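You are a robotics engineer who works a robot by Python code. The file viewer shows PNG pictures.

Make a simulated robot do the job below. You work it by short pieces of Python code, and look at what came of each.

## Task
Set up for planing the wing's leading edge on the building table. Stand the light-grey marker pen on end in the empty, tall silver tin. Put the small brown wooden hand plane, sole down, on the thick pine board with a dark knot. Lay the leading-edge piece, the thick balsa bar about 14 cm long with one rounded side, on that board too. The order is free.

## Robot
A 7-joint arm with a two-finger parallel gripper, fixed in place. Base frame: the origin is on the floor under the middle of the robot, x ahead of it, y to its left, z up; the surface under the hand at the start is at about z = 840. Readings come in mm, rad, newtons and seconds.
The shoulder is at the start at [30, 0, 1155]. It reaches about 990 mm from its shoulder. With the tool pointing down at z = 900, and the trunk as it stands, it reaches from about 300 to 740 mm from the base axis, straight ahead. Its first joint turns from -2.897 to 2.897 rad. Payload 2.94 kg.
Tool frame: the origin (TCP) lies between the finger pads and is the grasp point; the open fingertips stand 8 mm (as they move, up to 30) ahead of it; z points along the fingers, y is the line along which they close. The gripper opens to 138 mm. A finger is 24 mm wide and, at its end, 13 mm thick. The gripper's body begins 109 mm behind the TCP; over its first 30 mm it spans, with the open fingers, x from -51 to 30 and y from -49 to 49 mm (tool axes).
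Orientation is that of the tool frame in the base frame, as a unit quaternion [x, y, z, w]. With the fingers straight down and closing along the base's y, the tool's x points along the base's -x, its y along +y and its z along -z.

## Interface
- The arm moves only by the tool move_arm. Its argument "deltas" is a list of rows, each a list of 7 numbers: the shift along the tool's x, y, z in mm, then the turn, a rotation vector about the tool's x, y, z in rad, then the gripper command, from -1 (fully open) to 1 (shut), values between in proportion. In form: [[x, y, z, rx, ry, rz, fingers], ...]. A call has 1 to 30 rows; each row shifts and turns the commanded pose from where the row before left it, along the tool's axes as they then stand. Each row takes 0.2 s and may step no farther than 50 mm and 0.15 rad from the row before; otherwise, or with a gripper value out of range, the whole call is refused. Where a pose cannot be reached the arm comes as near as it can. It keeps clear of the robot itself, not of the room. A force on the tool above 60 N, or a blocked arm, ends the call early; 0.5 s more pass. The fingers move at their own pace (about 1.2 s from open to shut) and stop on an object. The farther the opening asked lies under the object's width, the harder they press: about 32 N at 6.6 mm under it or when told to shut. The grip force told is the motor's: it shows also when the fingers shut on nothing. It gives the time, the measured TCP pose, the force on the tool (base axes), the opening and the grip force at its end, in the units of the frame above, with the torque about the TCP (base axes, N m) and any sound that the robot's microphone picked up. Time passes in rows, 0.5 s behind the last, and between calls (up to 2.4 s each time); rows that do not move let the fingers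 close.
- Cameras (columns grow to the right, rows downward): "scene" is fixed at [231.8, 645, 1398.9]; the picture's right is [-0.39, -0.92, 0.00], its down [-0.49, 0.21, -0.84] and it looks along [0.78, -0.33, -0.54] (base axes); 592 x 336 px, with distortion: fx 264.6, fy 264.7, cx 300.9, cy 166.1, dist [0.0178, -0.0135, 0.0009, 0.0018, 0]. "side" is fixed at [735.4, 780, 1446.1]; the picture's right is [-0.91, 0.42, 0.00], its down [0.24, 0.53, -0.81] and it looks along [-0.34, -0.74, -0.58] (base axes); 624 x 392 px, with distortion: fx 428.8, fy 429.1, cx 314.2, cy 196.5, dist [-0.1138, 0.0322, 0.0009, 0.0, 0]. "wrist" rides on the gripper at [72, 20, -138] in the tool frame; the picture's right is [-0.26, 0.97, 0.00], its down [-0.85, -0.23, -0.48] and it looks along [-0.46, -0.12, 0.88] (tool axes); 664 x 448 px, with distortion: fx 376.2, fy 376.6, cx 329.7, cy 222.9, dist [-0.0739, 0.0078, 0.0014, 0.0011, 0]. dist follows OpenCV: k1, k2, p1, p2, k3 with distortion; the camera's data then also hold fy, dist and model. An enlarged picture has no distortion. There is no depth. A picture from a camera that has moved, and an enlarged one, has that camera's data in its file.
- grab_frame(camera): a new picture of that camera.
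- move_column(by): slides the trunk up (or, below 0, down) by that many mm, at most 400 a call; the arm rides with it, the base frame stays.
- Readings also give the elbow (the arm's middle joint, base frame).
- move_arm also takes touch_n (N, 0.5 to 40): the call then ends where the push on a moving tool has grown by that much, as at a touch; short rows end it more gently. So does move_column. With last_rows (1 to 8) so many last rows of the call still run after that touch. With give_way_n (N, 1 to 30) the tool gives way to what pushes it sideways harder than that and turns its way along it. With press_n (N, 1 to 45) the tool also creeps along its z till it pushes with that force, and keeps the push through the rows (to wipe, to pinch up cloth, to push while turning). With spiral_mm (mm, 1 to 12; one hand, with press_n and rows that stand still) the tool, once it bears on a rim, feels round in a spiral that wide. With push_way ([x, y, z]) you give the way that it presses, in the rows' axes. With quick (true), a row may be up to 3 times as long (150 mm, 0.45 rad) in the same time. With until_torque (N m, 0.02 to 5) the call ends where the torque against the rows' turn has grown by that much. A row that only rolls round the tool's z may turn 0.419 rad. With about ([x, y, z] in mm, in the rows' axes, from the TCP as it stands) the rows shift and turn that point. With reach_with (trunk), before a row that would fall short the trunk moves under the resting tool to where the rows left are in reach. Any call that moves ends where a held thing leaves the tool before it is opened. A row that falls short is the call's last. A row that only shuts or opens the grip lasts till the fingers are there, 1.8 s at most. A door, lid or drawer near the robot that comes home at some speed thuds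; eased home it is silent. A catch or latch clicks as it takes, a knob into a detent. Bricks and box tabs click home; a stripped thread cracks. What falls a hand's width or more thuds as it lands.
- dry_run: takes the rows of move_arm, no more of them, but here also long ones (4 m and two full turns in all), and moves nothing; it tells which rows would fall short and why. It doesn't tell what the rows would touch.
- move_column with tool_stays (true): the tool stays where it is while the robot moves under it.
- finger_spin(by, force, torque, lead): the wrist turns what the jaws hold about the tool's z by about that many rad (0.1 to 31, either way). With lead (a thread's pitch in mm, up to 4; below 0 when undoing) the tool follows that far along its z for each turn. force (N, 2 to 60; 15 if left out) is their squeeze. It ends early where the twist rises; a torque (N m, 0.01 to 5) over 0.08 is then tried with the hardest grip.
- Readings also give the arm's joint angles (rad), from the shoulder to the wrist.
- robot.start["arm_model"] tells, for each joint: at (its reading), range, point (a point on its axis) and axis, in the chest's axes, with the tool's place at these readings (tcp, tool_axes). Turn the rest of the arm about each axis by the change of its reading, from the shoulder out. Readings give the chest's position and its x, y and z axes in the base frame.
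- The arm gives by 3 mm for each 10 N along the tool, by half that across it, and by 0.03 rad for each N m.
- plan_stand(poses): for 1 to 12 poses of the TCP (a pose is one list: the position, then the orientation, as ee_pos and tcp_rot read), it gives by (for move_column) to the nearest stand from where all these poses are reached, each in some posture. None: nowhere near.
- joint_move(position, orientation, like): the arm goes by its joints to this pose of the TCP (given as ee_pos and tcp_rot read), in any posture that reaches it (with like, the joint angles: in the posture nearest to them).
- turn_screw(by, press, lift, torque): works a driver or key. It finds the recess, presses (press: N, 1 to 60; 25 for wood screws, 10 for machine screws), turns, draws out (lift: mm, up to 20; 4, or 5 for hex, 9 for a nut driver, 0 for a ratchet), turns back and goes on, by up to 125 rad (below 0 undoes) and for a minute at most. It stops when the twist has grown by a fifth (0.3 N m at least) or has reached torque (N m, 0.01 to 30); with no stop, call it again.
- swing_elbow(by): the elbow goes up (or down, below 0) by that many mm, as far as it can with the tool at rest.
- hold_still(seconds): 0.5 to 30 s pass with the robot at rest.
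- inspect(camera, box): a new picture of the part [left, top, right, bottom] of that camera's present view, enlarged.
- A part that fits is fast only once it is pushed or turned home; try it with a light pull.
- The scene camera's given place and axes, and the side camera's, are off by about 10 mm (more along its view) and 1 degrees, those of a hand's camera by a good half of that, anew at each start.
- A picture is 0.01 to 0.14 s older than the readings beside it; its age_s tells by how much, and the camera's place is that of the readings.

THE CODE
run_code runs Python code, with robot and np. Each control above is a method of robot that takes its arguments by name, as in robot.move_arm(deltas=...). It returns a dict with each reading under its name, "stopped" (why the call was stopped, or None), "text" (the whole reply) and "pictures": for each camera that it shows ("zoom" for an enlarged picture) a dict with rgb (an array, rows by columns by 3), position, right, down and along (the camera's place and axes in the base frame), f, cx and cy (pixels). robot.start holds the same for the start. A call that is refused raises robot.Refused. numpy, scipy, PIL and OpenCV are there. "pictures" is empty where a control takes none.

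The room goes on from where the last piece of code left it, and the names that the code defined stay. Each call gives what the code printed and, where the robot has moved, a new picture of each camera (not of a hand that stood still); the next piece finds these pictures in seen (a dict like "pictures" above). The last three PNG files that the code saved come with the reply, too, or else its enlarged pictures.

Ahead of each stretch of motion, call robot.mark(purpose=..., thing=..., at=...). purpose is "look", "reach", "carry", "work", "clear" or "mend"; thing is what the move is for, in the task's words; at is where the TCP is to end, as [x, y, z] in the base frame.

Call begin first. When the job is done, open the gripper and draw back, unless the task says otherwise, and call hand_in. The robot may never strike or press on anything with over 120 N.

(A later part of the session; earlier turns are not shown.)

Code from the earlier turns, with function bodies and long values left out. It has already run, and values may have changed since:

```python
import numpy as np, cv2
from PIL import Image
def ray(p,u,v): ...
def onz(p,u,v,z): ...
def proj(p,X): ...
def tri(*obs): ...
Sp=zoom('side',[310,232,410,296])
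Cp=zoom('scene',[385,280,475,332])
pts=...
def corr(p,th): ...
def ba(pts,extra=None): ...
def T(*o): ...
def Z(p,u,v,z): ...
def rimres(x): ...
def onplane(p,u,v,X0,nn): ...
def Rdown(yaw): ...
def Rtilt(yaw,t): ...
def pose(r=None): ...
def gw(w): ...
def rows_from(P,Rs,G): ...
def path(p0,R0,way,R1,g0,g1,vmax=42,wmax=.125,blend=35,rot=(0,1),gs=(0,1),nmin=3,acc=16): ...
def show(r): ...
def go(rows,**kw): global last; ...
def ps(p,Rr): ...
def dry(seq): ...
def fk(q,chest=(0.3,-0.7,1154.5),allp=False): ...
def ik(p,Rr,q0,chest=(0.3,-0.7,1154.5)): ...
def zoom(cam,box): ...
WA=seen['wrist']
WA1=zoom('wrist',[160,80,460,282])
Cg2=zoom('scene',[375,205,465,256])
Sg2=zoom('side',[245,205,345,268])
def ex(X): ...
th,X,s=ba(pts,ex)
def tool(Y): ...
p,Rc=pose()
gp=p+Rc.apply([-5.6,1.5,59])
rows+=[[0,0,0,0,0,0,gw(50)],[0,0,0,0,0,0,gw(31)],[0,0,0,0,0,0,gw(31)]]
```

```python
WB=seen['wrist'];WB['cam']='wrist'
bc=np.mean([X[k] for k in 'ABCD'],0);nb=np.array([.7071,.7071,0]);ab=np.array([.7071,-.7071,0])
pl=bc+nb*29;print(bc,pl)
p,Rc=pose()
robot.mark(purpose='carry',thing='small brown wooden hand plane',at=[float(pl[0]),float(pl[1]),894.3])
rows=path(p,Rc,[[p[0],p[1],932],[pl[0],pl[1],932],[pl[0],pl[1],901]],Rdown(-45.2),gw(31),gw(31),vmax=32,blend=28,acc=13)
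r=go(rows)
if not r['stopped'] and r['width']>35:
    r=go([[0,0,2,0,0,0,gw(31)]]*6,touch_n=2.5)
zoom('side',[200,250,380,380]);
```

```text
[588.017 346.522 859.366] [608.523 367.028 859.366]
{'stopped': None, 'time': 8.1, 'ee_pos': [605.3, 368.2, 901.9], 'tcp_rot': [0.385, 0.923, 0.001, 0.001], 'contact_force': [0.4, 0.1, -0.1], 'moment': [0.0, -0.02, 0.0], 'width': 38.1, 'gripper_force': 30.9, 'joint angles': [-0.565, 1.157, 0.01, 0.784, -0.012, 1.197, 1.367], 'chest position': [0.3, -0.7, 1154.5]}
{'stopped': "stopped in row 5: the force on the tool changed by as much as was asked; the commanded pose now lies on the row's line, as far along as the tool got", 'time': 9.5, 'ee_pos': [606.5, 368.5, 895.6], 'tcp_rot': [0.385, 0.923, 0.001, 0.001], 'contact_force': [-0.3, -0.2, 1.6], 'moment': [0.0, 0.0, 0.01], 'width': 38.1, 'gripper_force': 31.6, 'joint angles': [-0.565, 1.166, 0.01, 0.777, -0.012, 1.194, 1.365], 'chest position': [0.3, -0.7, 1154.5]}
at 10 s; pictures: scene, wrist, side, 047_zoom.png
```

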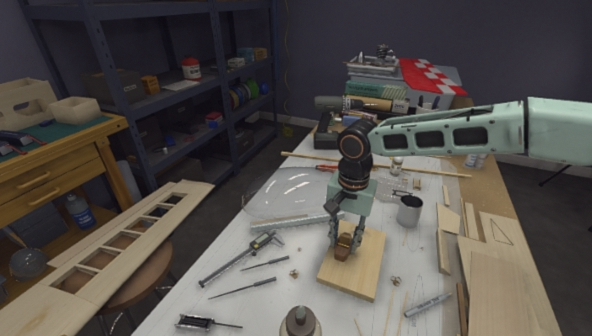

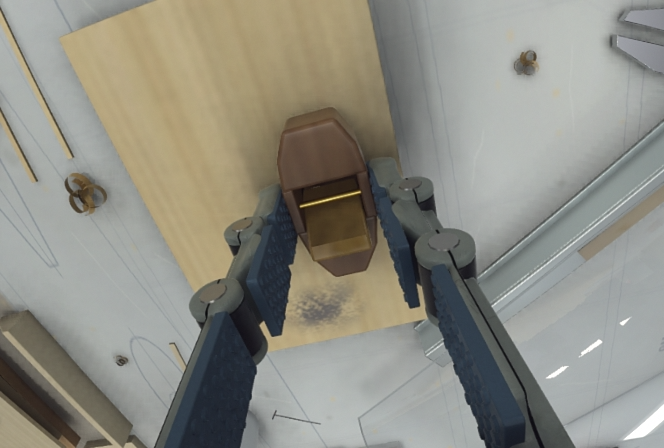

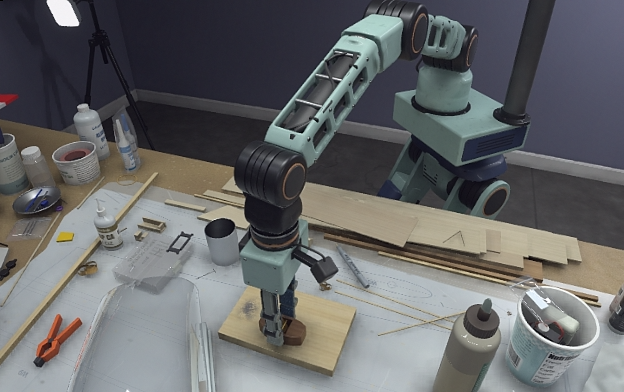

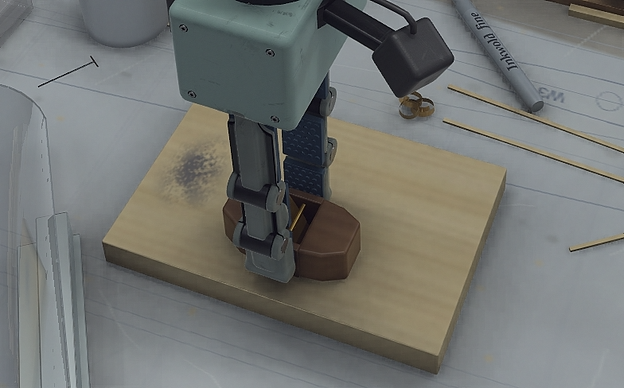

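```python
WC=seen['wrist'];WC['cam']='wrist'
cp=np.array([607,368.1,895.6]);cR=Rdown(-45.2)
a=X['bar_t2']-X['bar_t1'];a[2]=0;a/=np.linalg.norm(a);n=np.array([-a[1],a[0],0]);yb=np.degrees(np.arctan2(a[1],a[0]))
bp=(X['bar_t1']+X['bar_t2'])/2-11.5*n;print(bp,yb)
robot.mark(purpose='clear',thing='small brown wooden hand plane',at=[607,368.1,896])
go([[0,0,0,0,0,0,gw(52)]])
robot.mark(purpose='reach',thing='leading-edge piece (thick balsa bar)',at=[float(bp[0]),float(bp[1]),872])
tgt=np.array([bp[0],bp[1],910])
rows=path(cp,cR,[[cp[0],cp[1],962],[bp[0],bp[1],955],tgt],Rdown(yb),gw(52),gw(34),blend=32,gs=(.3,.8),rot=(.2,.8),vmax=40)
r=go(rows);cp=tgt;cR=Rdown(yb)
WD1=zoom('wrist',[180,70,480,272])
Cd=zoom('scene',[405,215,505,272])
Sd=zoom('side',[232,195,332,258])
```

```text
[516.253 127.462 861.816] -43.229297228119265
{'stopped': None, 'time': 10.1, 'ee_pos': [606.5, 368.4, 895.5], 'tcp_rot': [0.385, 0.923, 0.001, 0.001], 'contact_force': [-0.3, 0.3, 0.2], 'moment': [-0.03, 0.05, -0.02], 'width': 52.0, 'gripper_force': 0.1, 'joint angles': [-0.565, 1.166, 0.01, 0.778, -0.012, 1.194, 1.365], 'chest position': [0.3, -0.7, 1154.5]}
{'stopped': None, 'time': 13.0, 'ee_pos': [514.9, 128.4, 910.2], 'tcp_rot': [0.371, 0.929, 0.001, 0.002], 'contact_force': [-0.2, 0.9, 0.2], 'moment': [-0.01, -0.01, -0.02], 'width': 33.7, 'gripper_force': 0.1, 'joint angles': [-0.264, 0.644, -0.009, 1.773, 0.009, 0.721, 1.011], 'chest position': [0.3, -0.7, 1154.5]}
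at 13 s; pictures: scene, wrist, side, 051_zoom.png, 052_zoom.png, 053_zoom.png
```

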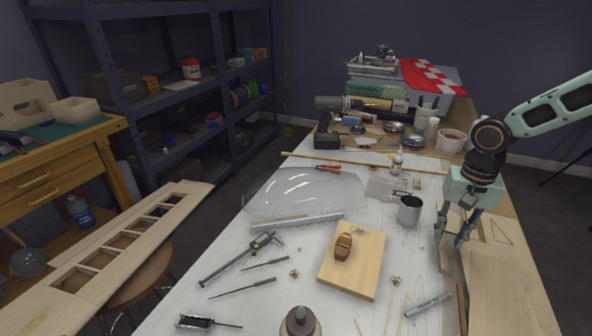

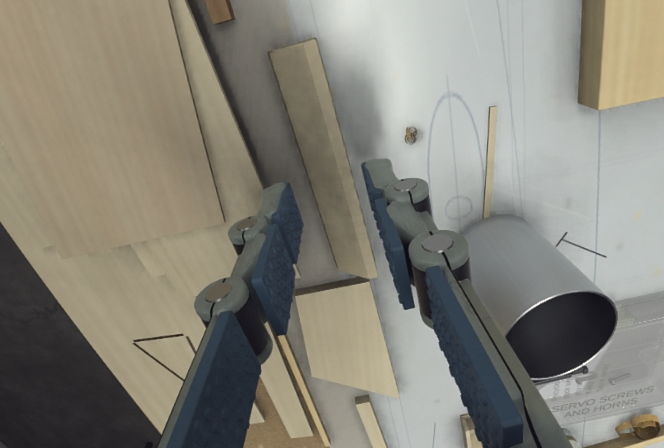

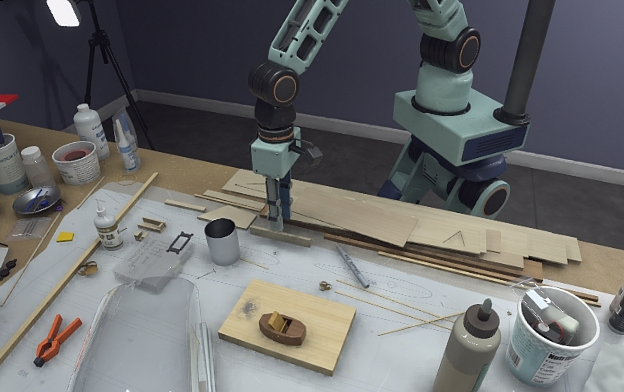

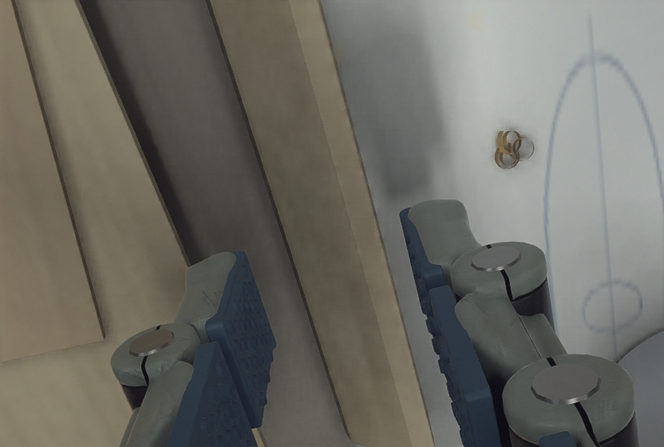

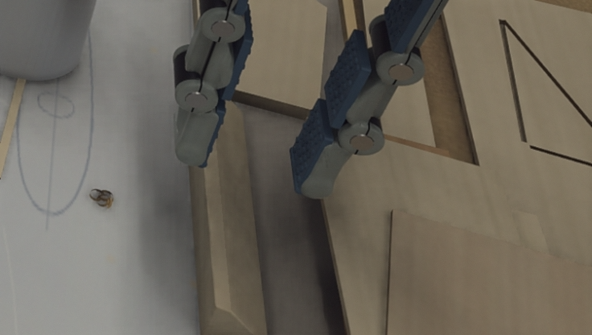

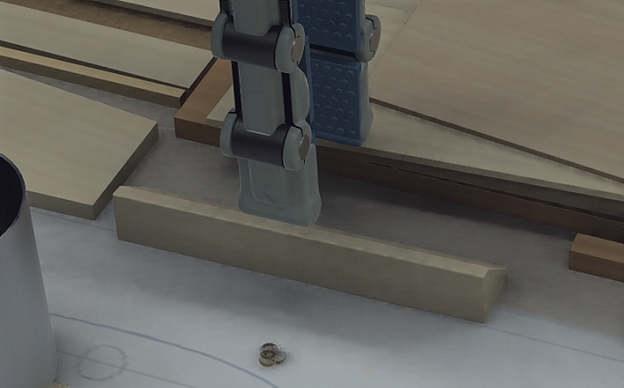

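```python
WD=seen['wrist'];WD['cam']='wrist'
new={'A':[(WD,598,109),(WC,275,350)],'B':[(WC,60,39)],'D':[(WC,427,318)],'s1':[(WC,71,157)],'s2':[(WC,36,180),(WB,227,21)],'s3':[(WD,493,106),(WC,173,343)],'shav':[(WD1,513,149),(WC,121,360)],'bar_t1':[(WD,315,39)],'bar_t2':[(WD,377,278)],'pentip':[(WB,74,156)],'ribtip':[(WB,222,157)]}
for k,L in new.items():
    for p_,u,v in L: print(k,(u,v),proj(corr(p_,th),X[k]))
    pts[k]+=L
th,X,s=ba(pts,ex)
print(th.reshape(3,6),s.cost)
for k in X: print(k,X[k].round(1),T(*pts[k])[1])
p,Rc=pose()
zt=X['ribtip'][2]
for nm,o in {'padL tip +x':[(WD1,245,250),(Cd,295,193),(Sd,360,146)],'padR tip +x':[(WD1,400,211),(Cd,205,166)],'knuckL':[(WD1,150,343),(Cd,362,142)],'outerL':[(WD1,188,268),(Cd,331,195)]}.items():
    Y,e=T(*o);print(nm,tool(Y),e)
print('high edge',tool(Z(WD1,320,0,zt+19.6)),tool(Z(WD1,430,440,zt+19.6)))
print('low edge',tool(Z(WD1,210,0,zt+6)),tool(Z(WD1,348,435,zt+6)),tool(Z(WD1,206,0,zt)))
print('sheet',tool(Z(WD1,77,0,zt+24.4)),tool(Z(WD1,188,265,zt+24.4)),tool(X['sheet']))
```

```text
A (598, 109) [[598.986 110.596]]
A (275, 350) [[234.279 357.29 ]]
B (60, 39) [[59.988 39.446]]
D (427, 318) [[428.808 317.744]]
s1 (71, 157) [[ 72.675 158.041]]
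s2 (36, 180) [[ 36.51  181.705]]
s2 (227, 21) [[226.07   23.682]]
s3 (493, 106) [[492.6   108.052]]
s3 (173, 343) [[172.22  343.049]]
shav (513, 149) [[510.849 151.561]]
shav (121, 360) [[122.83  358.641]]
bar_t1 (315, 39) [[314.716  41.68 ]]
bar_t2 (377, 278) [[377.948 277.373]]
pentip (74, 156) [[ 73.873 158.107]]
ribtip (222, 157) [[221.88  157.958]]
[[-5.907  2.349  4.633 -0.008  0.001  0.001]
 [ 2.338 -4.057  9.339 -0.011  0.001 -0.009]
 [-2.88   1.219  5.954 -0.003  0.008  0.003]] 74.16912135298865
A [612.1 229.8 857.7] [9.0, 6.8, 4.4, 2.7, 19.5]
B [472.2 369.8 858.1] [0.3, 0.6, 0.1, 0.3]
C [563.6 460.  858.2] [0.3, 0.2, 0.2]
D [702.9 319.6 858.2] [0.1, 0.4, 0.3, 0.6]
Cb [563.8 460.1 841.2] [0.4, 0.4]
s1 [481.5 307.5 841.5] [0.5, 0.1, 0.2, 0.3, 0.6]
s2 [465.5 283.3 841.2] [0.7, 0.5, 0.1, 0.5, 0.5, 0.5]
s3 [572.5 201.6 841.5] [1.0, 0.4, 0.2, 0.5, 1.0]
bar_t1 [474.9 180.7 861. ] [0.5, 0.6, 0.2, 0.6, 0.3]
bar_t2 [572.8  88.2 861.2] [0.5, 0.2, 0.3, 0.6]
bar_b1 [475.  180.6 841.5] [0.1, 0.2, 0.1]
pentip [423.8 197.7 846.4] [0.2, 0.4, 0.4, 0.4]
penend [424.3 326.1 846.1] [0.1, 0.1]
shav [544.9 166.3 841.9] [0.6, 0.4, 0.8, 0.4, 0.3, 0.4]
sheet [531.4  68.1 865.9] [0.2, 0.2, 0.1]
sheet2 [478.8  79.8 868.1] [0.1, 0.2, 0.2]
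pin1 [526.5 230.8 859.8] [0.4, 0.9, 1.0]
ribtip [485.8 228.6 841.5] [0.3, 0.3, 0.2, 0.7, 0.1]
brown [437.  167.  848.9] [0.4, 0.7, 0.8]
padL tip +x [ 11.1 -17.4  28.4] [0.3, 0.4, 0.3]
padR tip +x [11.2 17.1 27.2] [0.2, 0.2]
knuckL [ 12.3 -30.7  -8.5] [0.1, 0.1]
outerL [ 12.  -29.2  24.1] [0.2, 0.2]
high edge [52.7 11.1 49. ] [-63.5  10.2  49.3]
low edge [ 57.9 -13.1  62.5] [-65.2 -13.3  62.9] [ 57.7 -14.9  68.5]
sheet [ 66.1 -36.2  44. ] [  5.3 -34.5  44.2] [-53.3 -32.5  44.3]
at 13 s; pictures: none, as the robot has not moved
```

```python
pts['A']=pts['A'][:-1]
th,X,s=ba(pts,ex);zt=X['ribtip'][2];print(s.cost,zt,X['A'])
print('high edge',tool(Z(WD1,320,0,zt+19.6)),tool(Z(WD1,430,440,zt+19.6)),'sheet',tool(Z(WD1,188,265,zt+24.4)))
tgt=cp+cR.apply([0,-1,0]);tgt[2]=880
rows=path(cp,cR,[[tgt[0],tgt[1],900],tgt],cR,gw(34),gw(34),vmax=8,acc=5)+[[0,0,3,0,0,0,gw(34)],[0,0,2.5,0,0,0,gw(34)],[0,0,1.5,0,0,0,gw(34)],[0,0,1.5,0,0,0,gw(34)]]
r=go(rows,touch_n=3);cp=tgt.copy();cp[2]=871.5
WE1=zoom('wrist',[220,110,440,258])
Ce=zoom('scene',[405,222,505,279])
Se=zoom('side',[232,200,332,263])
```

```text
27.219522907617453 841.6492170489346 [611.577 229.115 858.328]
high edge [52.4 10.7 48.9] [-63.5   9.8  49.2] sheet [  5.  -34.9  44.1]
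{'stopped': None, 'time': 15.7, 'ee_pos': [516.3, 126.4, 872.7], 'tcp_rot': [0.371, 0.929, 0.001, 0.001], 'contact_force': [0.2, 0.8, 0.5], 'moment': [-0.05, 0.01, 0.0], 'width': 33.7, 'gripper_force': 0.2, 'joint angles': [-0.26, 0.717, -0.009, 1.775, 0.01, 0.646, 1.004], 'chest position': [0.3, -0.7, 1154.5]}
at 16 s; pictures: scene, wrist, side, 056_zoom.png, 057_zoom.png, 058_zoom.png
```

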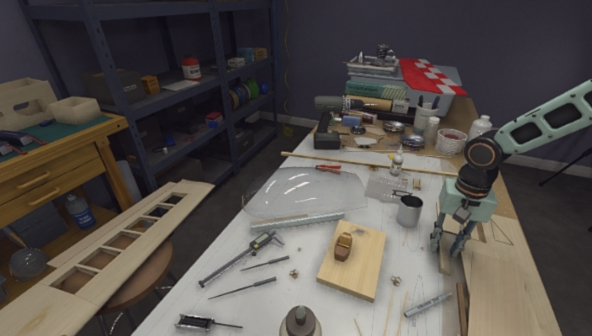

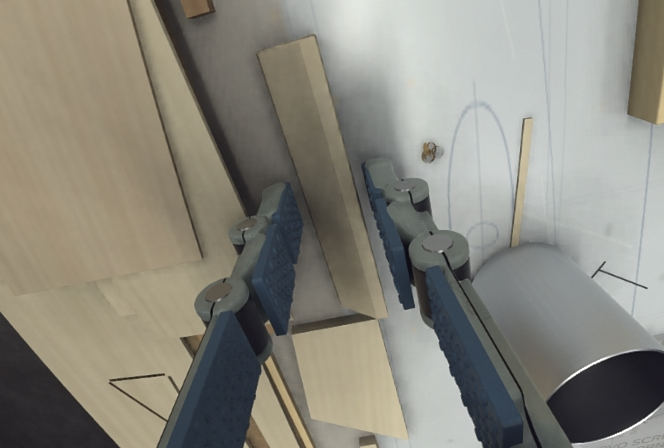

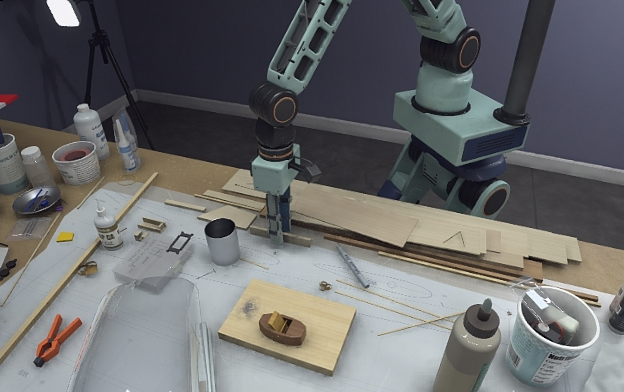

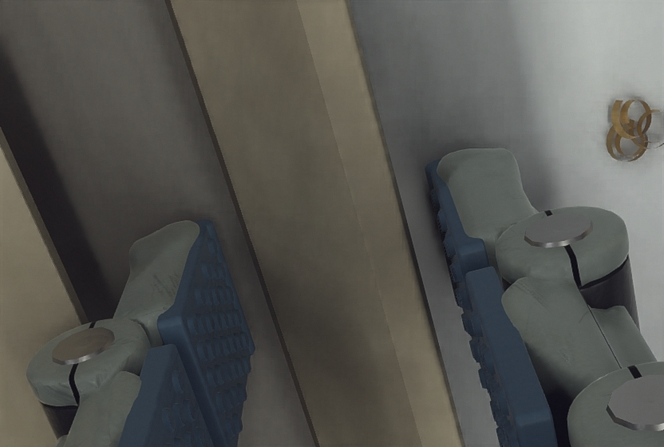

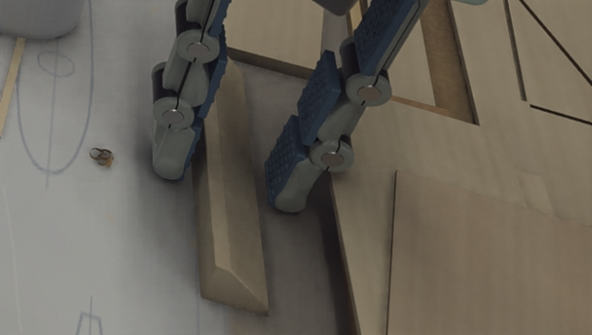

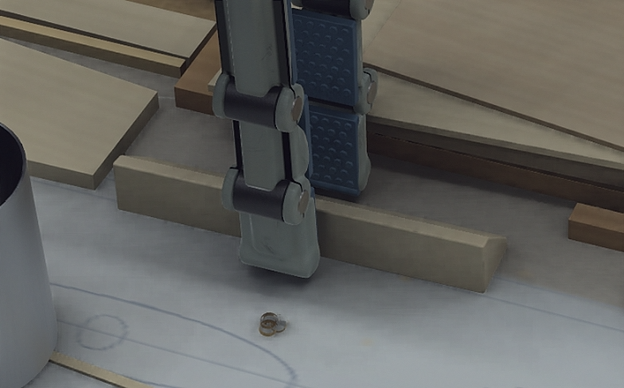

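```python
r=go([[0,0,1,0,0,0,gw(29)],[0,0,0,0,0,0,gw(21)],[0,0,0,0,0,0,gw(21)]]);cp[2]-=1
WE2=zoom('wrist',[220,110,440,258])
Ce=zoom('scene',[405,222,505,279])
```

```text
{'stopped': None, 'time': 16.6, 'ee_pos': [517.0, 127.3, 872.5], 'tcp_rot': [0.367, 0.93, 0.001, 0.0], 'contact_force': [-0.5, 0.6, -0.3], 'moment': [0.0, -0.03, 0.01], 'width': 24.3, 'gripper_force': 12.3, 'joint angles': [-0.26, 0.723, -0.009, 1.772, 0.009, 0.646, 0.998], 'chest position': [0.3, -0.7, 1154.5]}
at 17 s; pictures: scene, wrist, side, 061_zoom.png, 062_zoom.png
```

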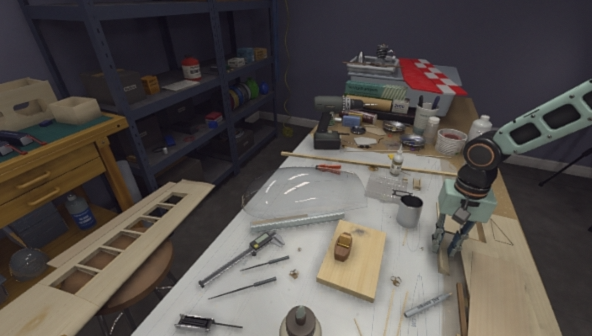

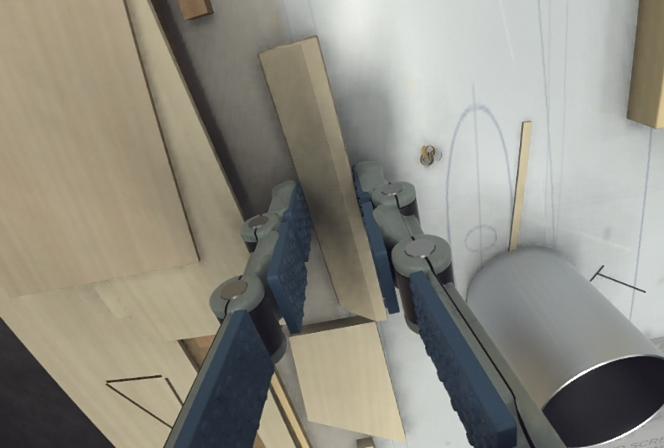

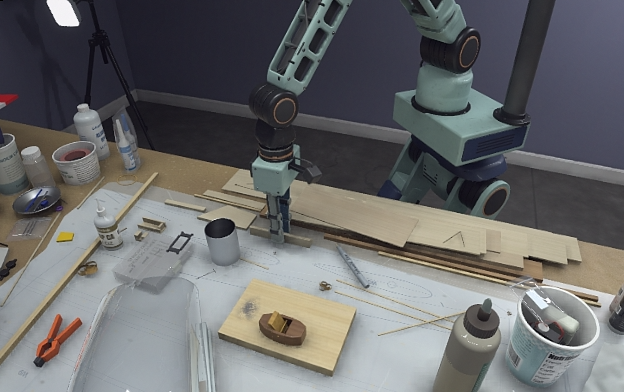

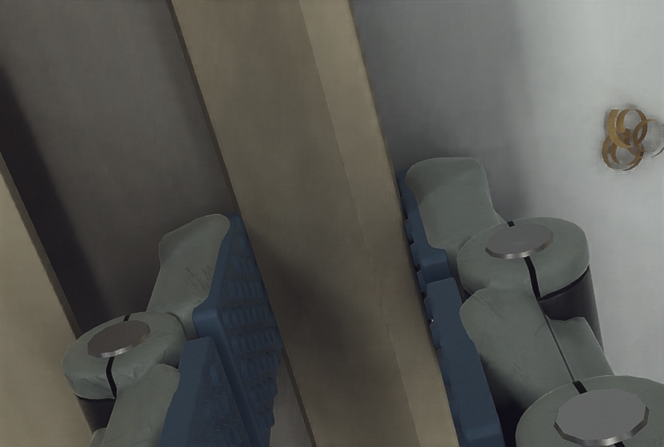

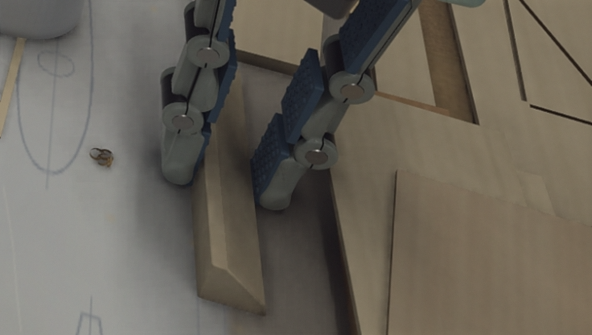

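```python
bc=np.mean([X[k] for k in 'ABCD'],0);pb=bc-nb*31;print(pb)
robot.mark(purpose='carry',thing='leading-edge piece (thick balsa bar)',at=[float(pb[0]),float(pb[1]),890.5])
tgt=np.array([pb[0],pb[1],896]);g=gw(21)
rows=path(cp,cR,[[cp[0],cp[1],932],[526,220,932],[pb[0],pb[1],928],tgt],Rdown(-45.2),g,g,vmax=32,blend=26,acc=13,rot=(.25,.8))
r=go(rows);cp=tgt;cR=Rdown(-45.2)
WF=r['pictures'].get('wrist')
if not r['stopped'] and r['width']>23:
    r=go([[0,0,1.5,0,0,0,g]]*6,touch_n=2)
zoom('side',[200,250,380,380]);zoom('scene',[290,210,450,305]);
```

```text
[565.443 322.311 858.419]
{'stopped': 'stopped in row 10: the held thing left the tool; the commanded pose is now the measured one', 'time': 18.9, 'ee_pos': [560.3, 307.4, 925.1], 'tcp_rot': [0.383, 0.924, -0.001, 0.001], 'contact_force': [-0.7, 0.0, -1.2], 'moment': [-0.02, 0.05, -0.01], 'width': 21.4, 'gripper_force': 0.1, 'joint angles': [-0.538, 0.881, -0.019, 1.258, 0.017, 1.002, 1.3], 'chest position': [0.6, -0.5, 1154.5]}
at 19 s; pictures: scene, wrist, side, 065_zoom.png, 066_zoom.png
```

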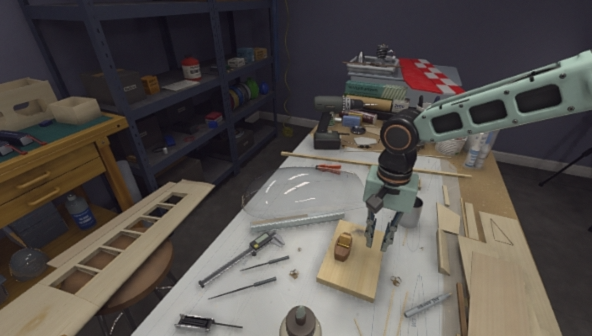

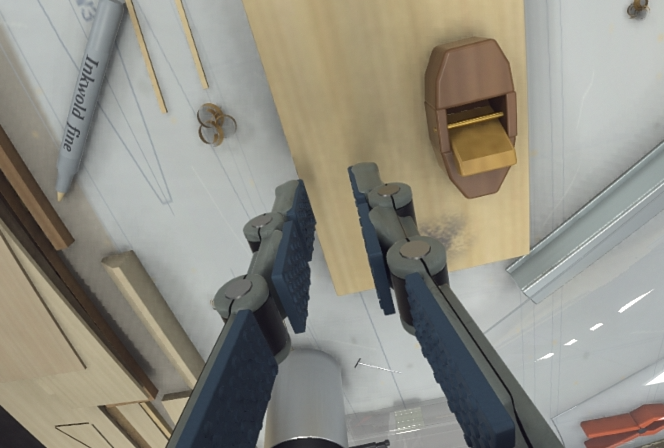

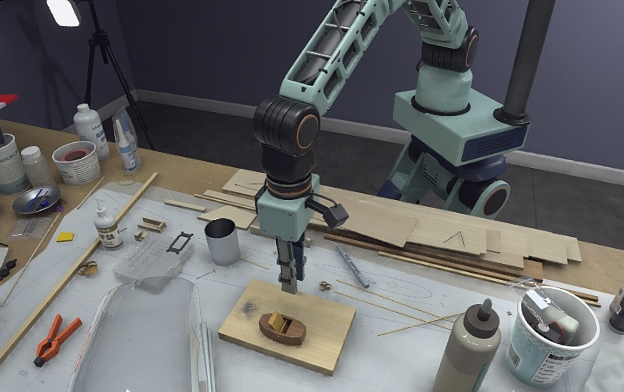

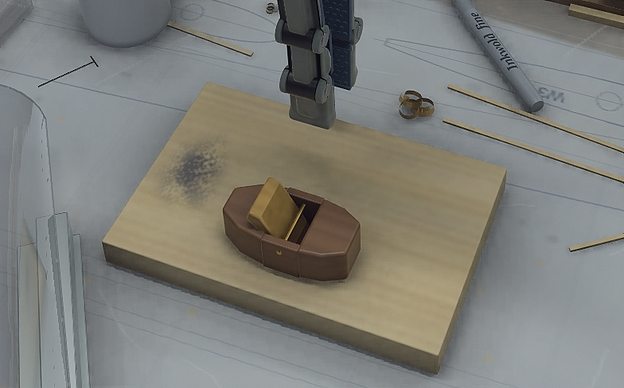

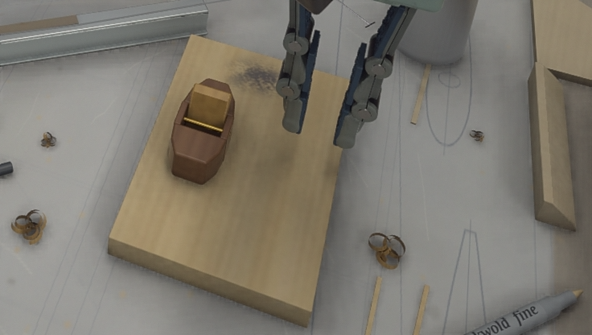

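```python
WG1=zoom('wrist',[75,228,187,303])
Cb3=zoom('scene',[390,222,490,279])
Sb3=zoom('side',[235,205,335,268])
def up(p,box,k,name):
    im=Image.fromarray(p['rgb']).crop(box);im=im.resize((im.width*k,im.height*k),Image.BICUBIC)
    A=np.array(im).astype(float);l,h=np.percentile(A,[1,99.5]);Image.fromarray(np.clip((A-l)/(h-l)*255,0,255).astype('uint8')).save(name)
up(WG1,(120,100,400,300),3,'a.png');up(Cb3,(270,240,380,330),7,'b.png');up(Sb3,(430,180,520,280),7,'c.png')
```

```text
at 19 s; pictures: a.png, b.png, c.png
```

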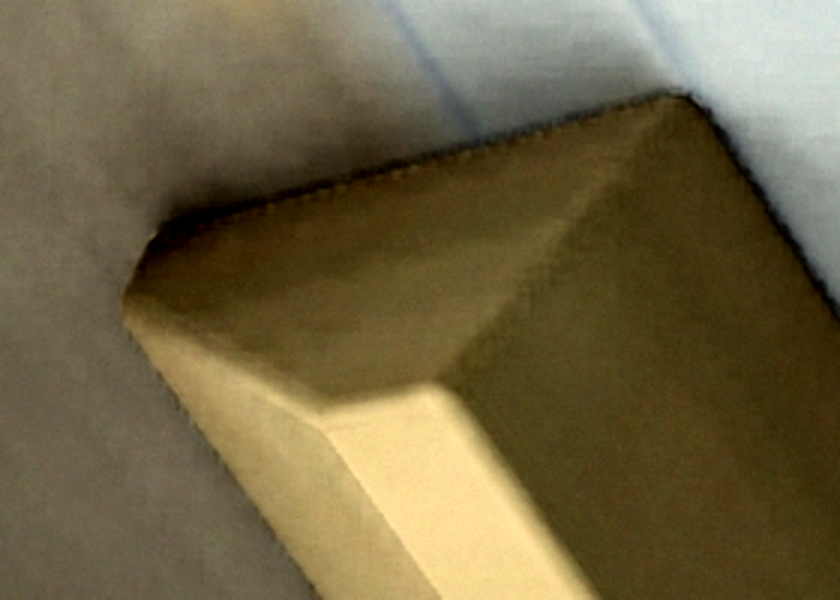

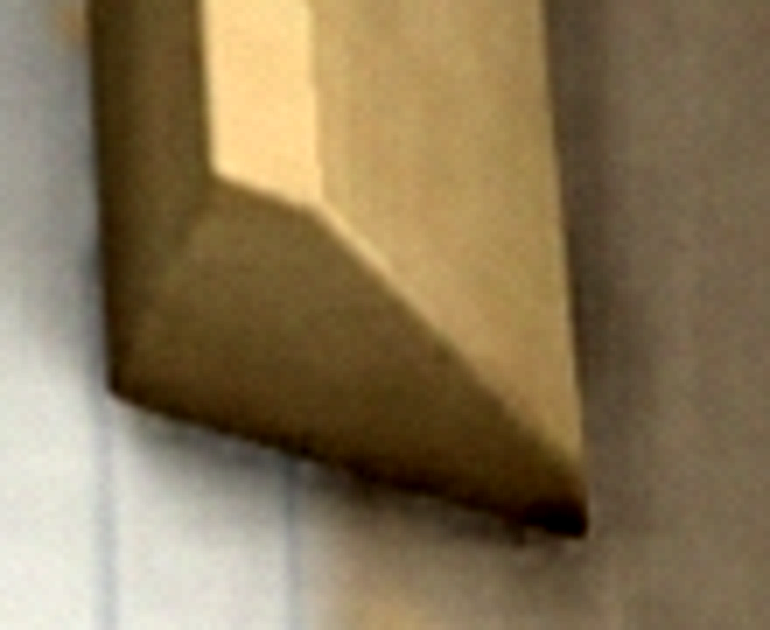

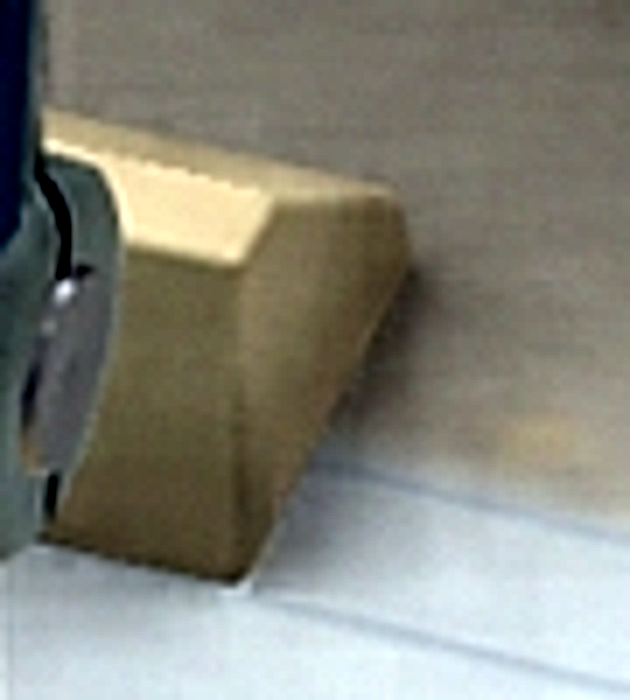

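```python
A_=lambda u,v:(WG1,120+u/3-.33,100+v/3-.33)
B_=lambda u,v:(Cb3,270+u/7-.43,240+v/7-.43)
C_=lambda u,v:(Sb3,430+u/7-.43,180+v/7-.43)
prof={'hb':[A_(688,92),B_(108,395),C_(243,588)],'ht':[A_(438,382),B_(213,175),C_(240,265)],'t2':[A_(322,415),B_(320,208),C_(277,200)],'lt':[A_(120,312),B_(583,470),C_(402,192)],'lb':[A_(160,228),B_(587,538),C_(414,262)]}
o=T(*prof['hb'])[0];print(o,X['bar_b1'])
for k,L in prof.items():
    Y,e=T(*L);print(k,round((Y-o)@a,1),round((Y-o)@n,1),round(Y[2]-o[2],1),e,[ (round((onplane(*l,o,a)-o)@n,1),round(onplane(*l,o,a)[2]-o[2],1)) for l in L])
print('tips in grip',T((WE2,238,214),(Ce,255,198)),T((WE2,397,175),(Ce,193,182)),T((WE2,484,160),(Ce,163,180)),T((WE2,161,240),(Ce,290,208)))
p,Rc=pose()
Sf=zoom('side',[255,245,335,305]);Cf=zoom('scene',[350,212,410,256]);Wf=zoom('wrist',[230,140,440,282])
```

```text
[475.2 181.4 841.8] [474.828 180.25  841.637]
hb 0.0 0.0 0.0 [1.0, 0.3, 0.8] [(np.float64(-2.0), np.float64(-1.5)), (np.float64(0.2), np.float64(-0.0)), (np.float64(2.1), np.float64(1.5))]
ht -0.0 -0.1 20.4 [1.0, 0.3, 0.8] [(np.float64(-2.1), np.float64(19.1)), (np.float64(0.1), np.float64(20.3)), (np.float64(2.0), np.float64(21.9))]
t2 0.2 -5.9 19.7 [0.9, 0.2, 0.7] [(np.float64(-7.2), np.float64(19.2)), (np.float64(-5.6), np.float64(20.0)), (np.float64(-3.3), np.float64(21.4))]
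lt 0.0 -23.7 5.1 [0.8, 0.3, 0.7] [(np.float64(-25.2), np.float64(4.5)), (np.float64(-23.5), np.float64(5.0)), (np.float64(-21.7), np.float64(6.5))]
lb -0.1 -25.4 -0.7 [0.9, 0.2, 0.8] [(np.float64(-27.8), np.float64(-2.8)), (np.float64(-25.3), np.float64(-0.5)), (np.float64(-23.5), np.float64(0.5))]
tips in grip (array([499.9, 124.5, 846.5]), [0.5, 0.5]) (array([517.1, 141.9, 845.4]), [0.3, 0.3]) (array([526.8, 149.3, 840.8]), [1.2, 1.2]) (array([491.6, 113.5, 844.6]), [0.1, 0.1])
at 19 s; pictures: 071_zoom.png, 072_zoom.png, 073_zoom.png
```

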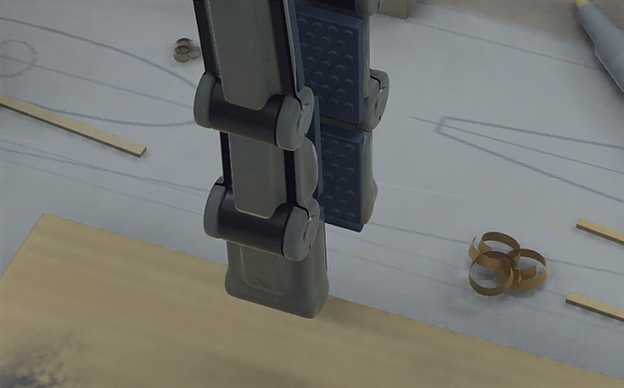

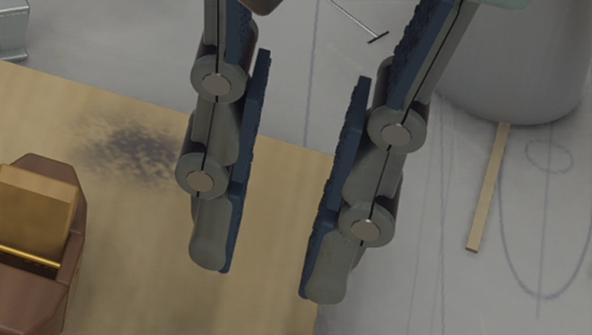

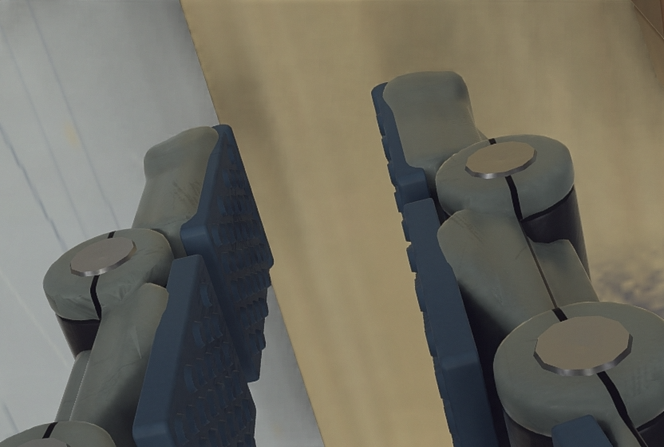

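```python
print('tips',tool(T((Wf,228,125),(Cf,301,295),(Sf,361,231))[0]),tool(T((Wf,373,90),(Cf,227,272))[0]))
cp,cR=pose()
bp2=np.array([516.9,127.2,0])
robot.mark(purpose='mend',thing='leading-edge piece (thick balsa bar)',at=[516.9,127.2,869])
tgt=np.array([bp2[0],bp2[1],899])
rows=path(cp,cR,[[bp2[0],bp2[1],925],tgt],Rdown(yb),gw(25),gw(33),blend=22,gs=(0,.5),rot=(.1,.8),vmax=36,acc=14)
r=go(rows);cp=tgt;cR=Rdown(yb)
p,Rc=pose();print(tool(o),tool(X['sheet']))
WH1=zoom('wrist',[180,70,480,272])
```

```text
tips [  9.9 -11.8  28. ] [10.5 10.3 26.5]
{'stopped': None, 'time': 21.0, 'ee_pos': [517.6, 128.0, 901.2], 'tcp_rot': [0.37, 0.929, 0.002, -0.002], 'contact_force': [-0.1, -0.3, 0.0], 'moment': [-0.01, 0.0, -0.01], 'width': 32.0, 'gripper_force': 0.1, 'joint angles': [-0.271, 0.67, -0.024, 1.756, 0.03, 0.716, 0.988], 'chest position': [0.4, -0.7, 1154.5]}
[67.2  9.5 59.8] [-51.4 -34.5  34.9]
at 21 s; pictures: scene, wrist, side, 075_zoom.png
```

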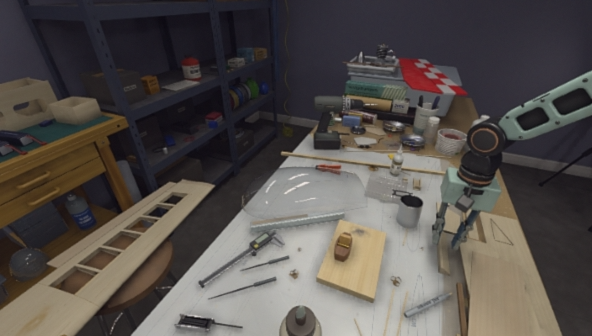

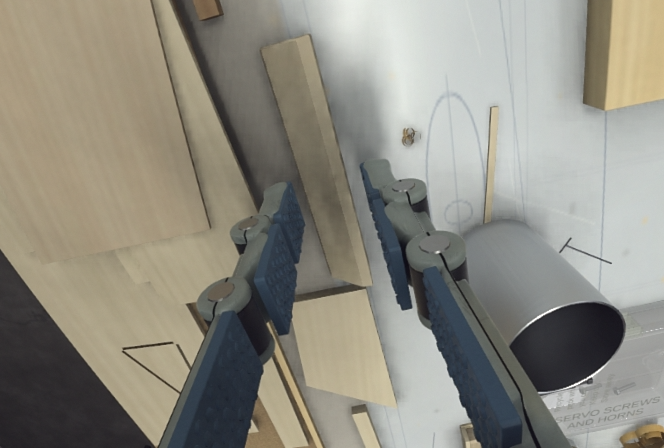

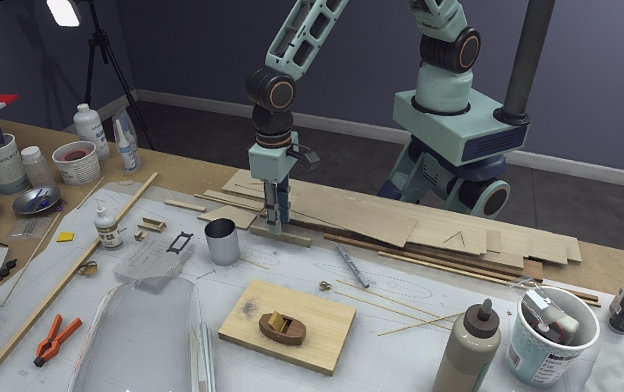

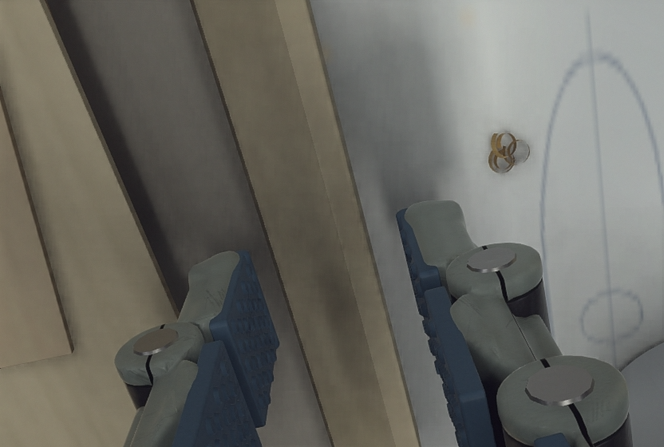

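```python
print('high edge',tool(Z(WH1,306,0,zt+20)),tool(Z(WH1,408,440,zt+20)),'low bottom',tool(Z(WH1,190,0,zt)),tool(Z(WH1,327,440,zt)),'sheet',tool(Z(WH1,175,310,zt+24.4)))
tgt=cp+cR.apply([0,-2.8,0]);tgt[2]=876;g=gw(33)
rows=path(cp,cR,[[tgt[0],tgt[1],890],tgt],cR,g,g,vmax=6,acc=5)+[[0,0,2,0,0,0,g]]*2+[[0,0,1.2,0,0,0,g]]*7
r=go(rows,touch_n=2.5)
WI1=zoom('wrist',[220,110,440,258])
Ci=zoom('scene',[405,222,505,279])
Si=zoom('side',[232,200,332,263])
```

```text
high edge [52.4 10.2 39.9] [-56.8   6.4  39.3] low bottom [ 57.2 -15.5  59.9] [-64.9 -17.6  59.2] sheet [ -3.3 -37.4  35.1]
{'stopped': "stopped in row 12: the force on the tool changed by as much as was asked; the commanded pose now lies on the row's line, as far along as the tool got", 'time': 24.0, 'ee_pos': [514.9, 125.9, 870.1], 'tcp_rot': [0.37, 0.929, 0.002, -0.002], 'contact_force': [0.3, 0.5, 0.2], 'moment': [-0.03, 0.01, 0.01], 'width': 32.0, 'gripper_force': 0.0, 'joint angles': [-0.269, 0.726, -0.024, 1.772, 0.033, 0.646, 0.984], 'chest position': [0.3, -0.7, 1154.5]}
at 24 s; pictures: scene, wrist, side, 078_zoom.png, 079_zoom.png, 080_zoom.png
```

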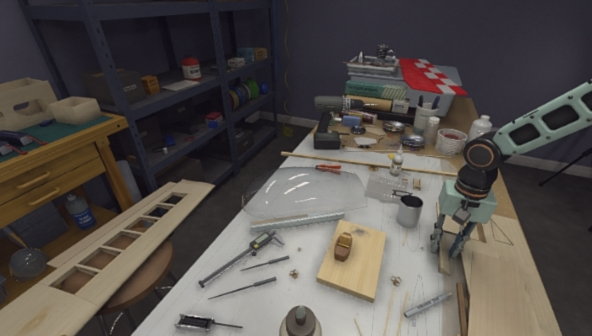

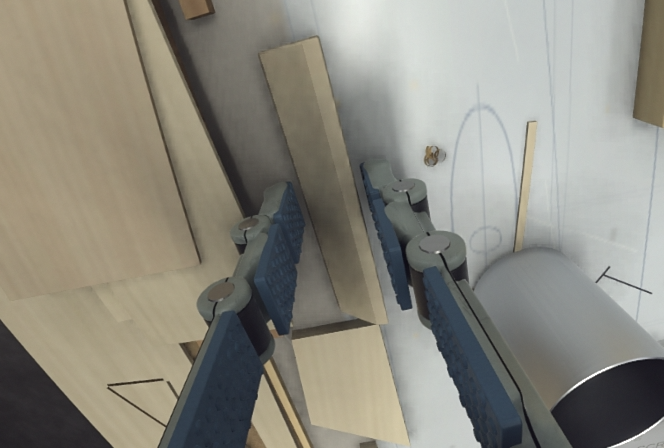

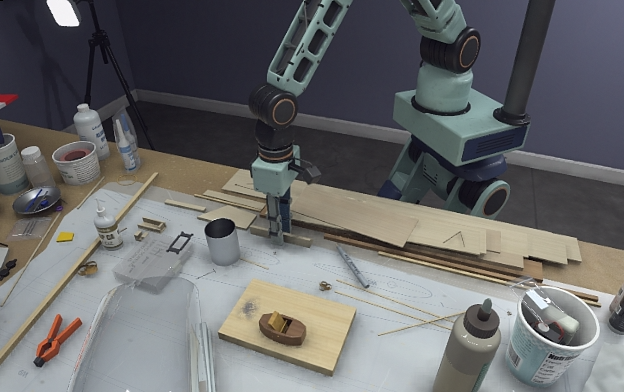

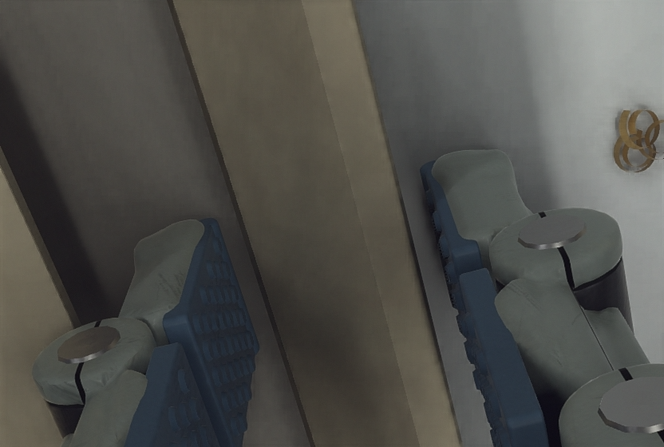

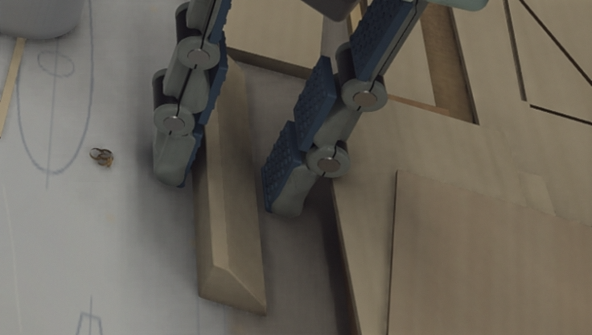

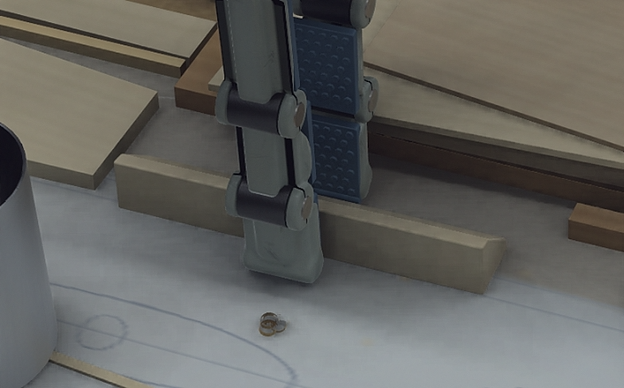

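```python
g=gw(23.3)
r=go([[0,0,.5,0,0,0,g],[0,0,0,0,0,0,g]])
cp=np.array([tgt[0],tgt[1],869.6])
print(r['width'],r['gripper_force'])
if r['gripper_force']>1.5:
    robot.mark(purpose='carry',thing='leading-edge piece (thick balsa bar)',at=[float(pb[0]),float(pb[1]),888])
    r=go([[0,0,-2,0,0,0,g],[0,0,-4,0,0,0,g],[0,0,-4,0,0,0,g]]);cp[2]+=10
WJ1=zoom('wrist',[220,110,440,258])
Cj=zoom('scene',[405,222,505,279])
Sj=zoom('side',[232,200,332,263])
```

```text
{'stopped': None, 'time': 24.9, 'ee_pos': [515.3, 126.7, 869.6], 'tcp_rot': [0.371, 0.929, 0.001, -0.001], 'contact_force': [0.6, 0.3, 2.8], 'moment': [-0.01, -0.02, 0.01], 'width': 25.1, 'gripper_force': 6.1, 'joint angles': [-0.272, 0.726, -0.024, 1.772, 0.033, 0.644, 0.986], 'chest position': [0.1, -0.8, 1154.6]}
25.1 6.1
{'stopped': None, 'time': 25.7, 'ee_pos': [514.8, 126.4, 879.3], 'tcp_rot': [0.371, 0.929, 0.001, -0.001], 'contact_force': [0.3, -0.2, 0.1], 'moment': [-0.07, 0.01, 0.04], 'width': 25.1, 'gripper_force': 5.7, 'joint angles': [-0.271, 0.707, -0.024, 1.777, 0.033, 0.66, 0.984], 'chest position': [0.3, -0.7, 1154.5]}
at 26 s; pictures: scene, wrist, side, 084_zoom.png, 085_zoom.png, 086_zoom.png
```

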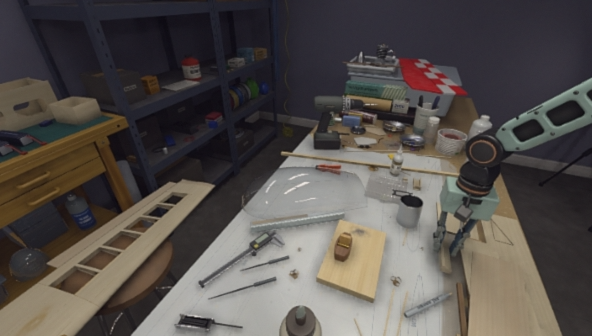

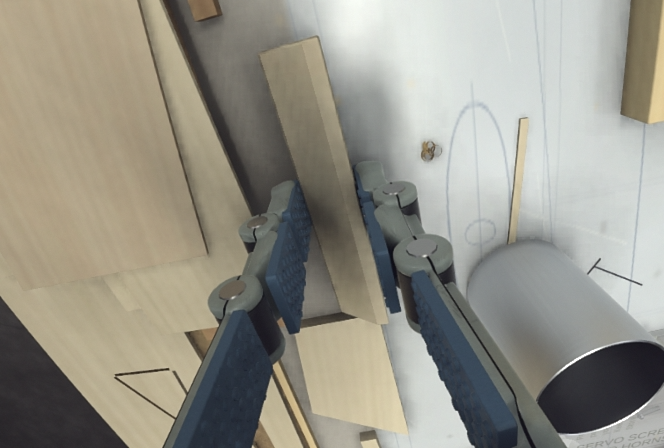

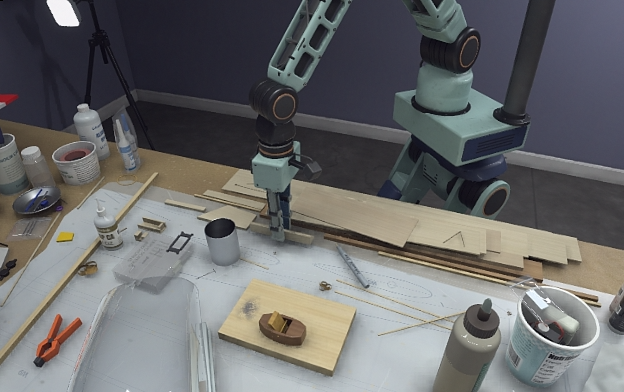

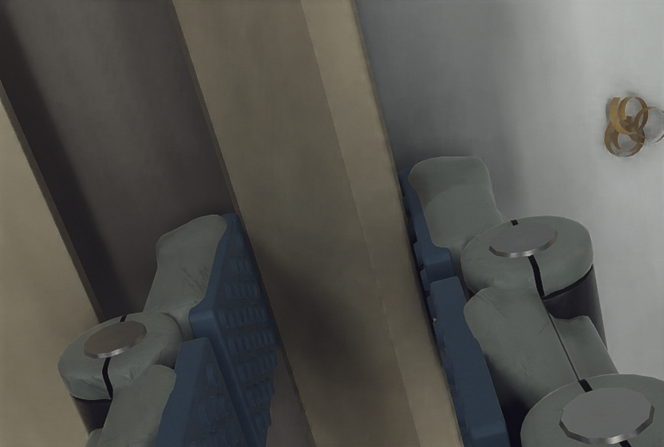

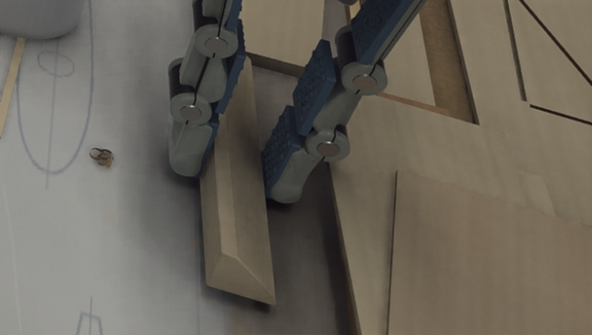

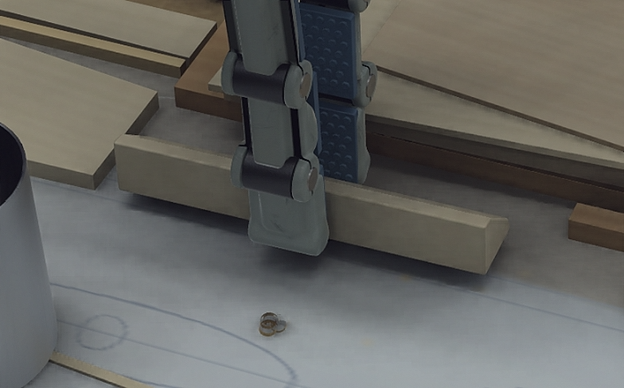

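```python
tgt=np.array([pb[0],pb[1],892.5])
robot.mark(purpose='carry',thing='leading-edge piece (thick balsa bar)',at=[float(pb[0]),float(pb[1]),888])
rows=path(cp,cR,[[cp[0]+1,cp[1]+6,906],[526,220,908],[pb[0],pb[1],908],tgt],Rdown(-45.2),g,g,vmax=27,blend=26,acc=11,rot=(.25,.8))
r=go(rows);cp=tgt;cR=Rdown(-45.2)
if not r['stopped'] and r['width']>24.2:
    r=go([[0,0,1.2,0,0,0,g]]*7,touch_n=2)
zoom('side',[200,250,380,380]);zoom('scene',[290,210,450,305]);
```

```text
{'stopped': None, 'time': 28.4, 'ee_pos': [565.0, 324.1, 893.0], 'tcp_rot': [0.382, 0.924, 0.001, -0.003], 'contact_force': [0.0, -0.4, -0.4], 'moment': [0.0, 0.0, -0.02], 'width': 25.1, 'gripper_force': 5.7, 'joint angles': [-0.564, 0.969, -0.038, 1.19, 0.044, 0.986, 1.302], 'chest position': [0.2, -0.7, 1154.5]}
{'stopped': "stopped in row 5: the force on the tool changed by as much as was asked; the commanded pose now lies on the row's line, as far along as the tool got", 'time': 29.9, 'ee_pos': [566.3, 322.9, 888.8], 'tcp_rot': [0.382, 0.924, 0.001, -0.003], 'contact_force': [-1.0, 0.6, 0.7], 'moment': [0.02, 0.03, 0.01], 'width': 25.1, 'gripper_force': 5.7, 'joint angles': [-0.562, 0.976, -0.038, 1.189, 0.044, 0.979, 1.299], 'chest position': [0.3, -0.7, 1154.5]}
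at 30 s; pictures: scene, wrist, side, 090_zoom.png, 091_zoom.png
```

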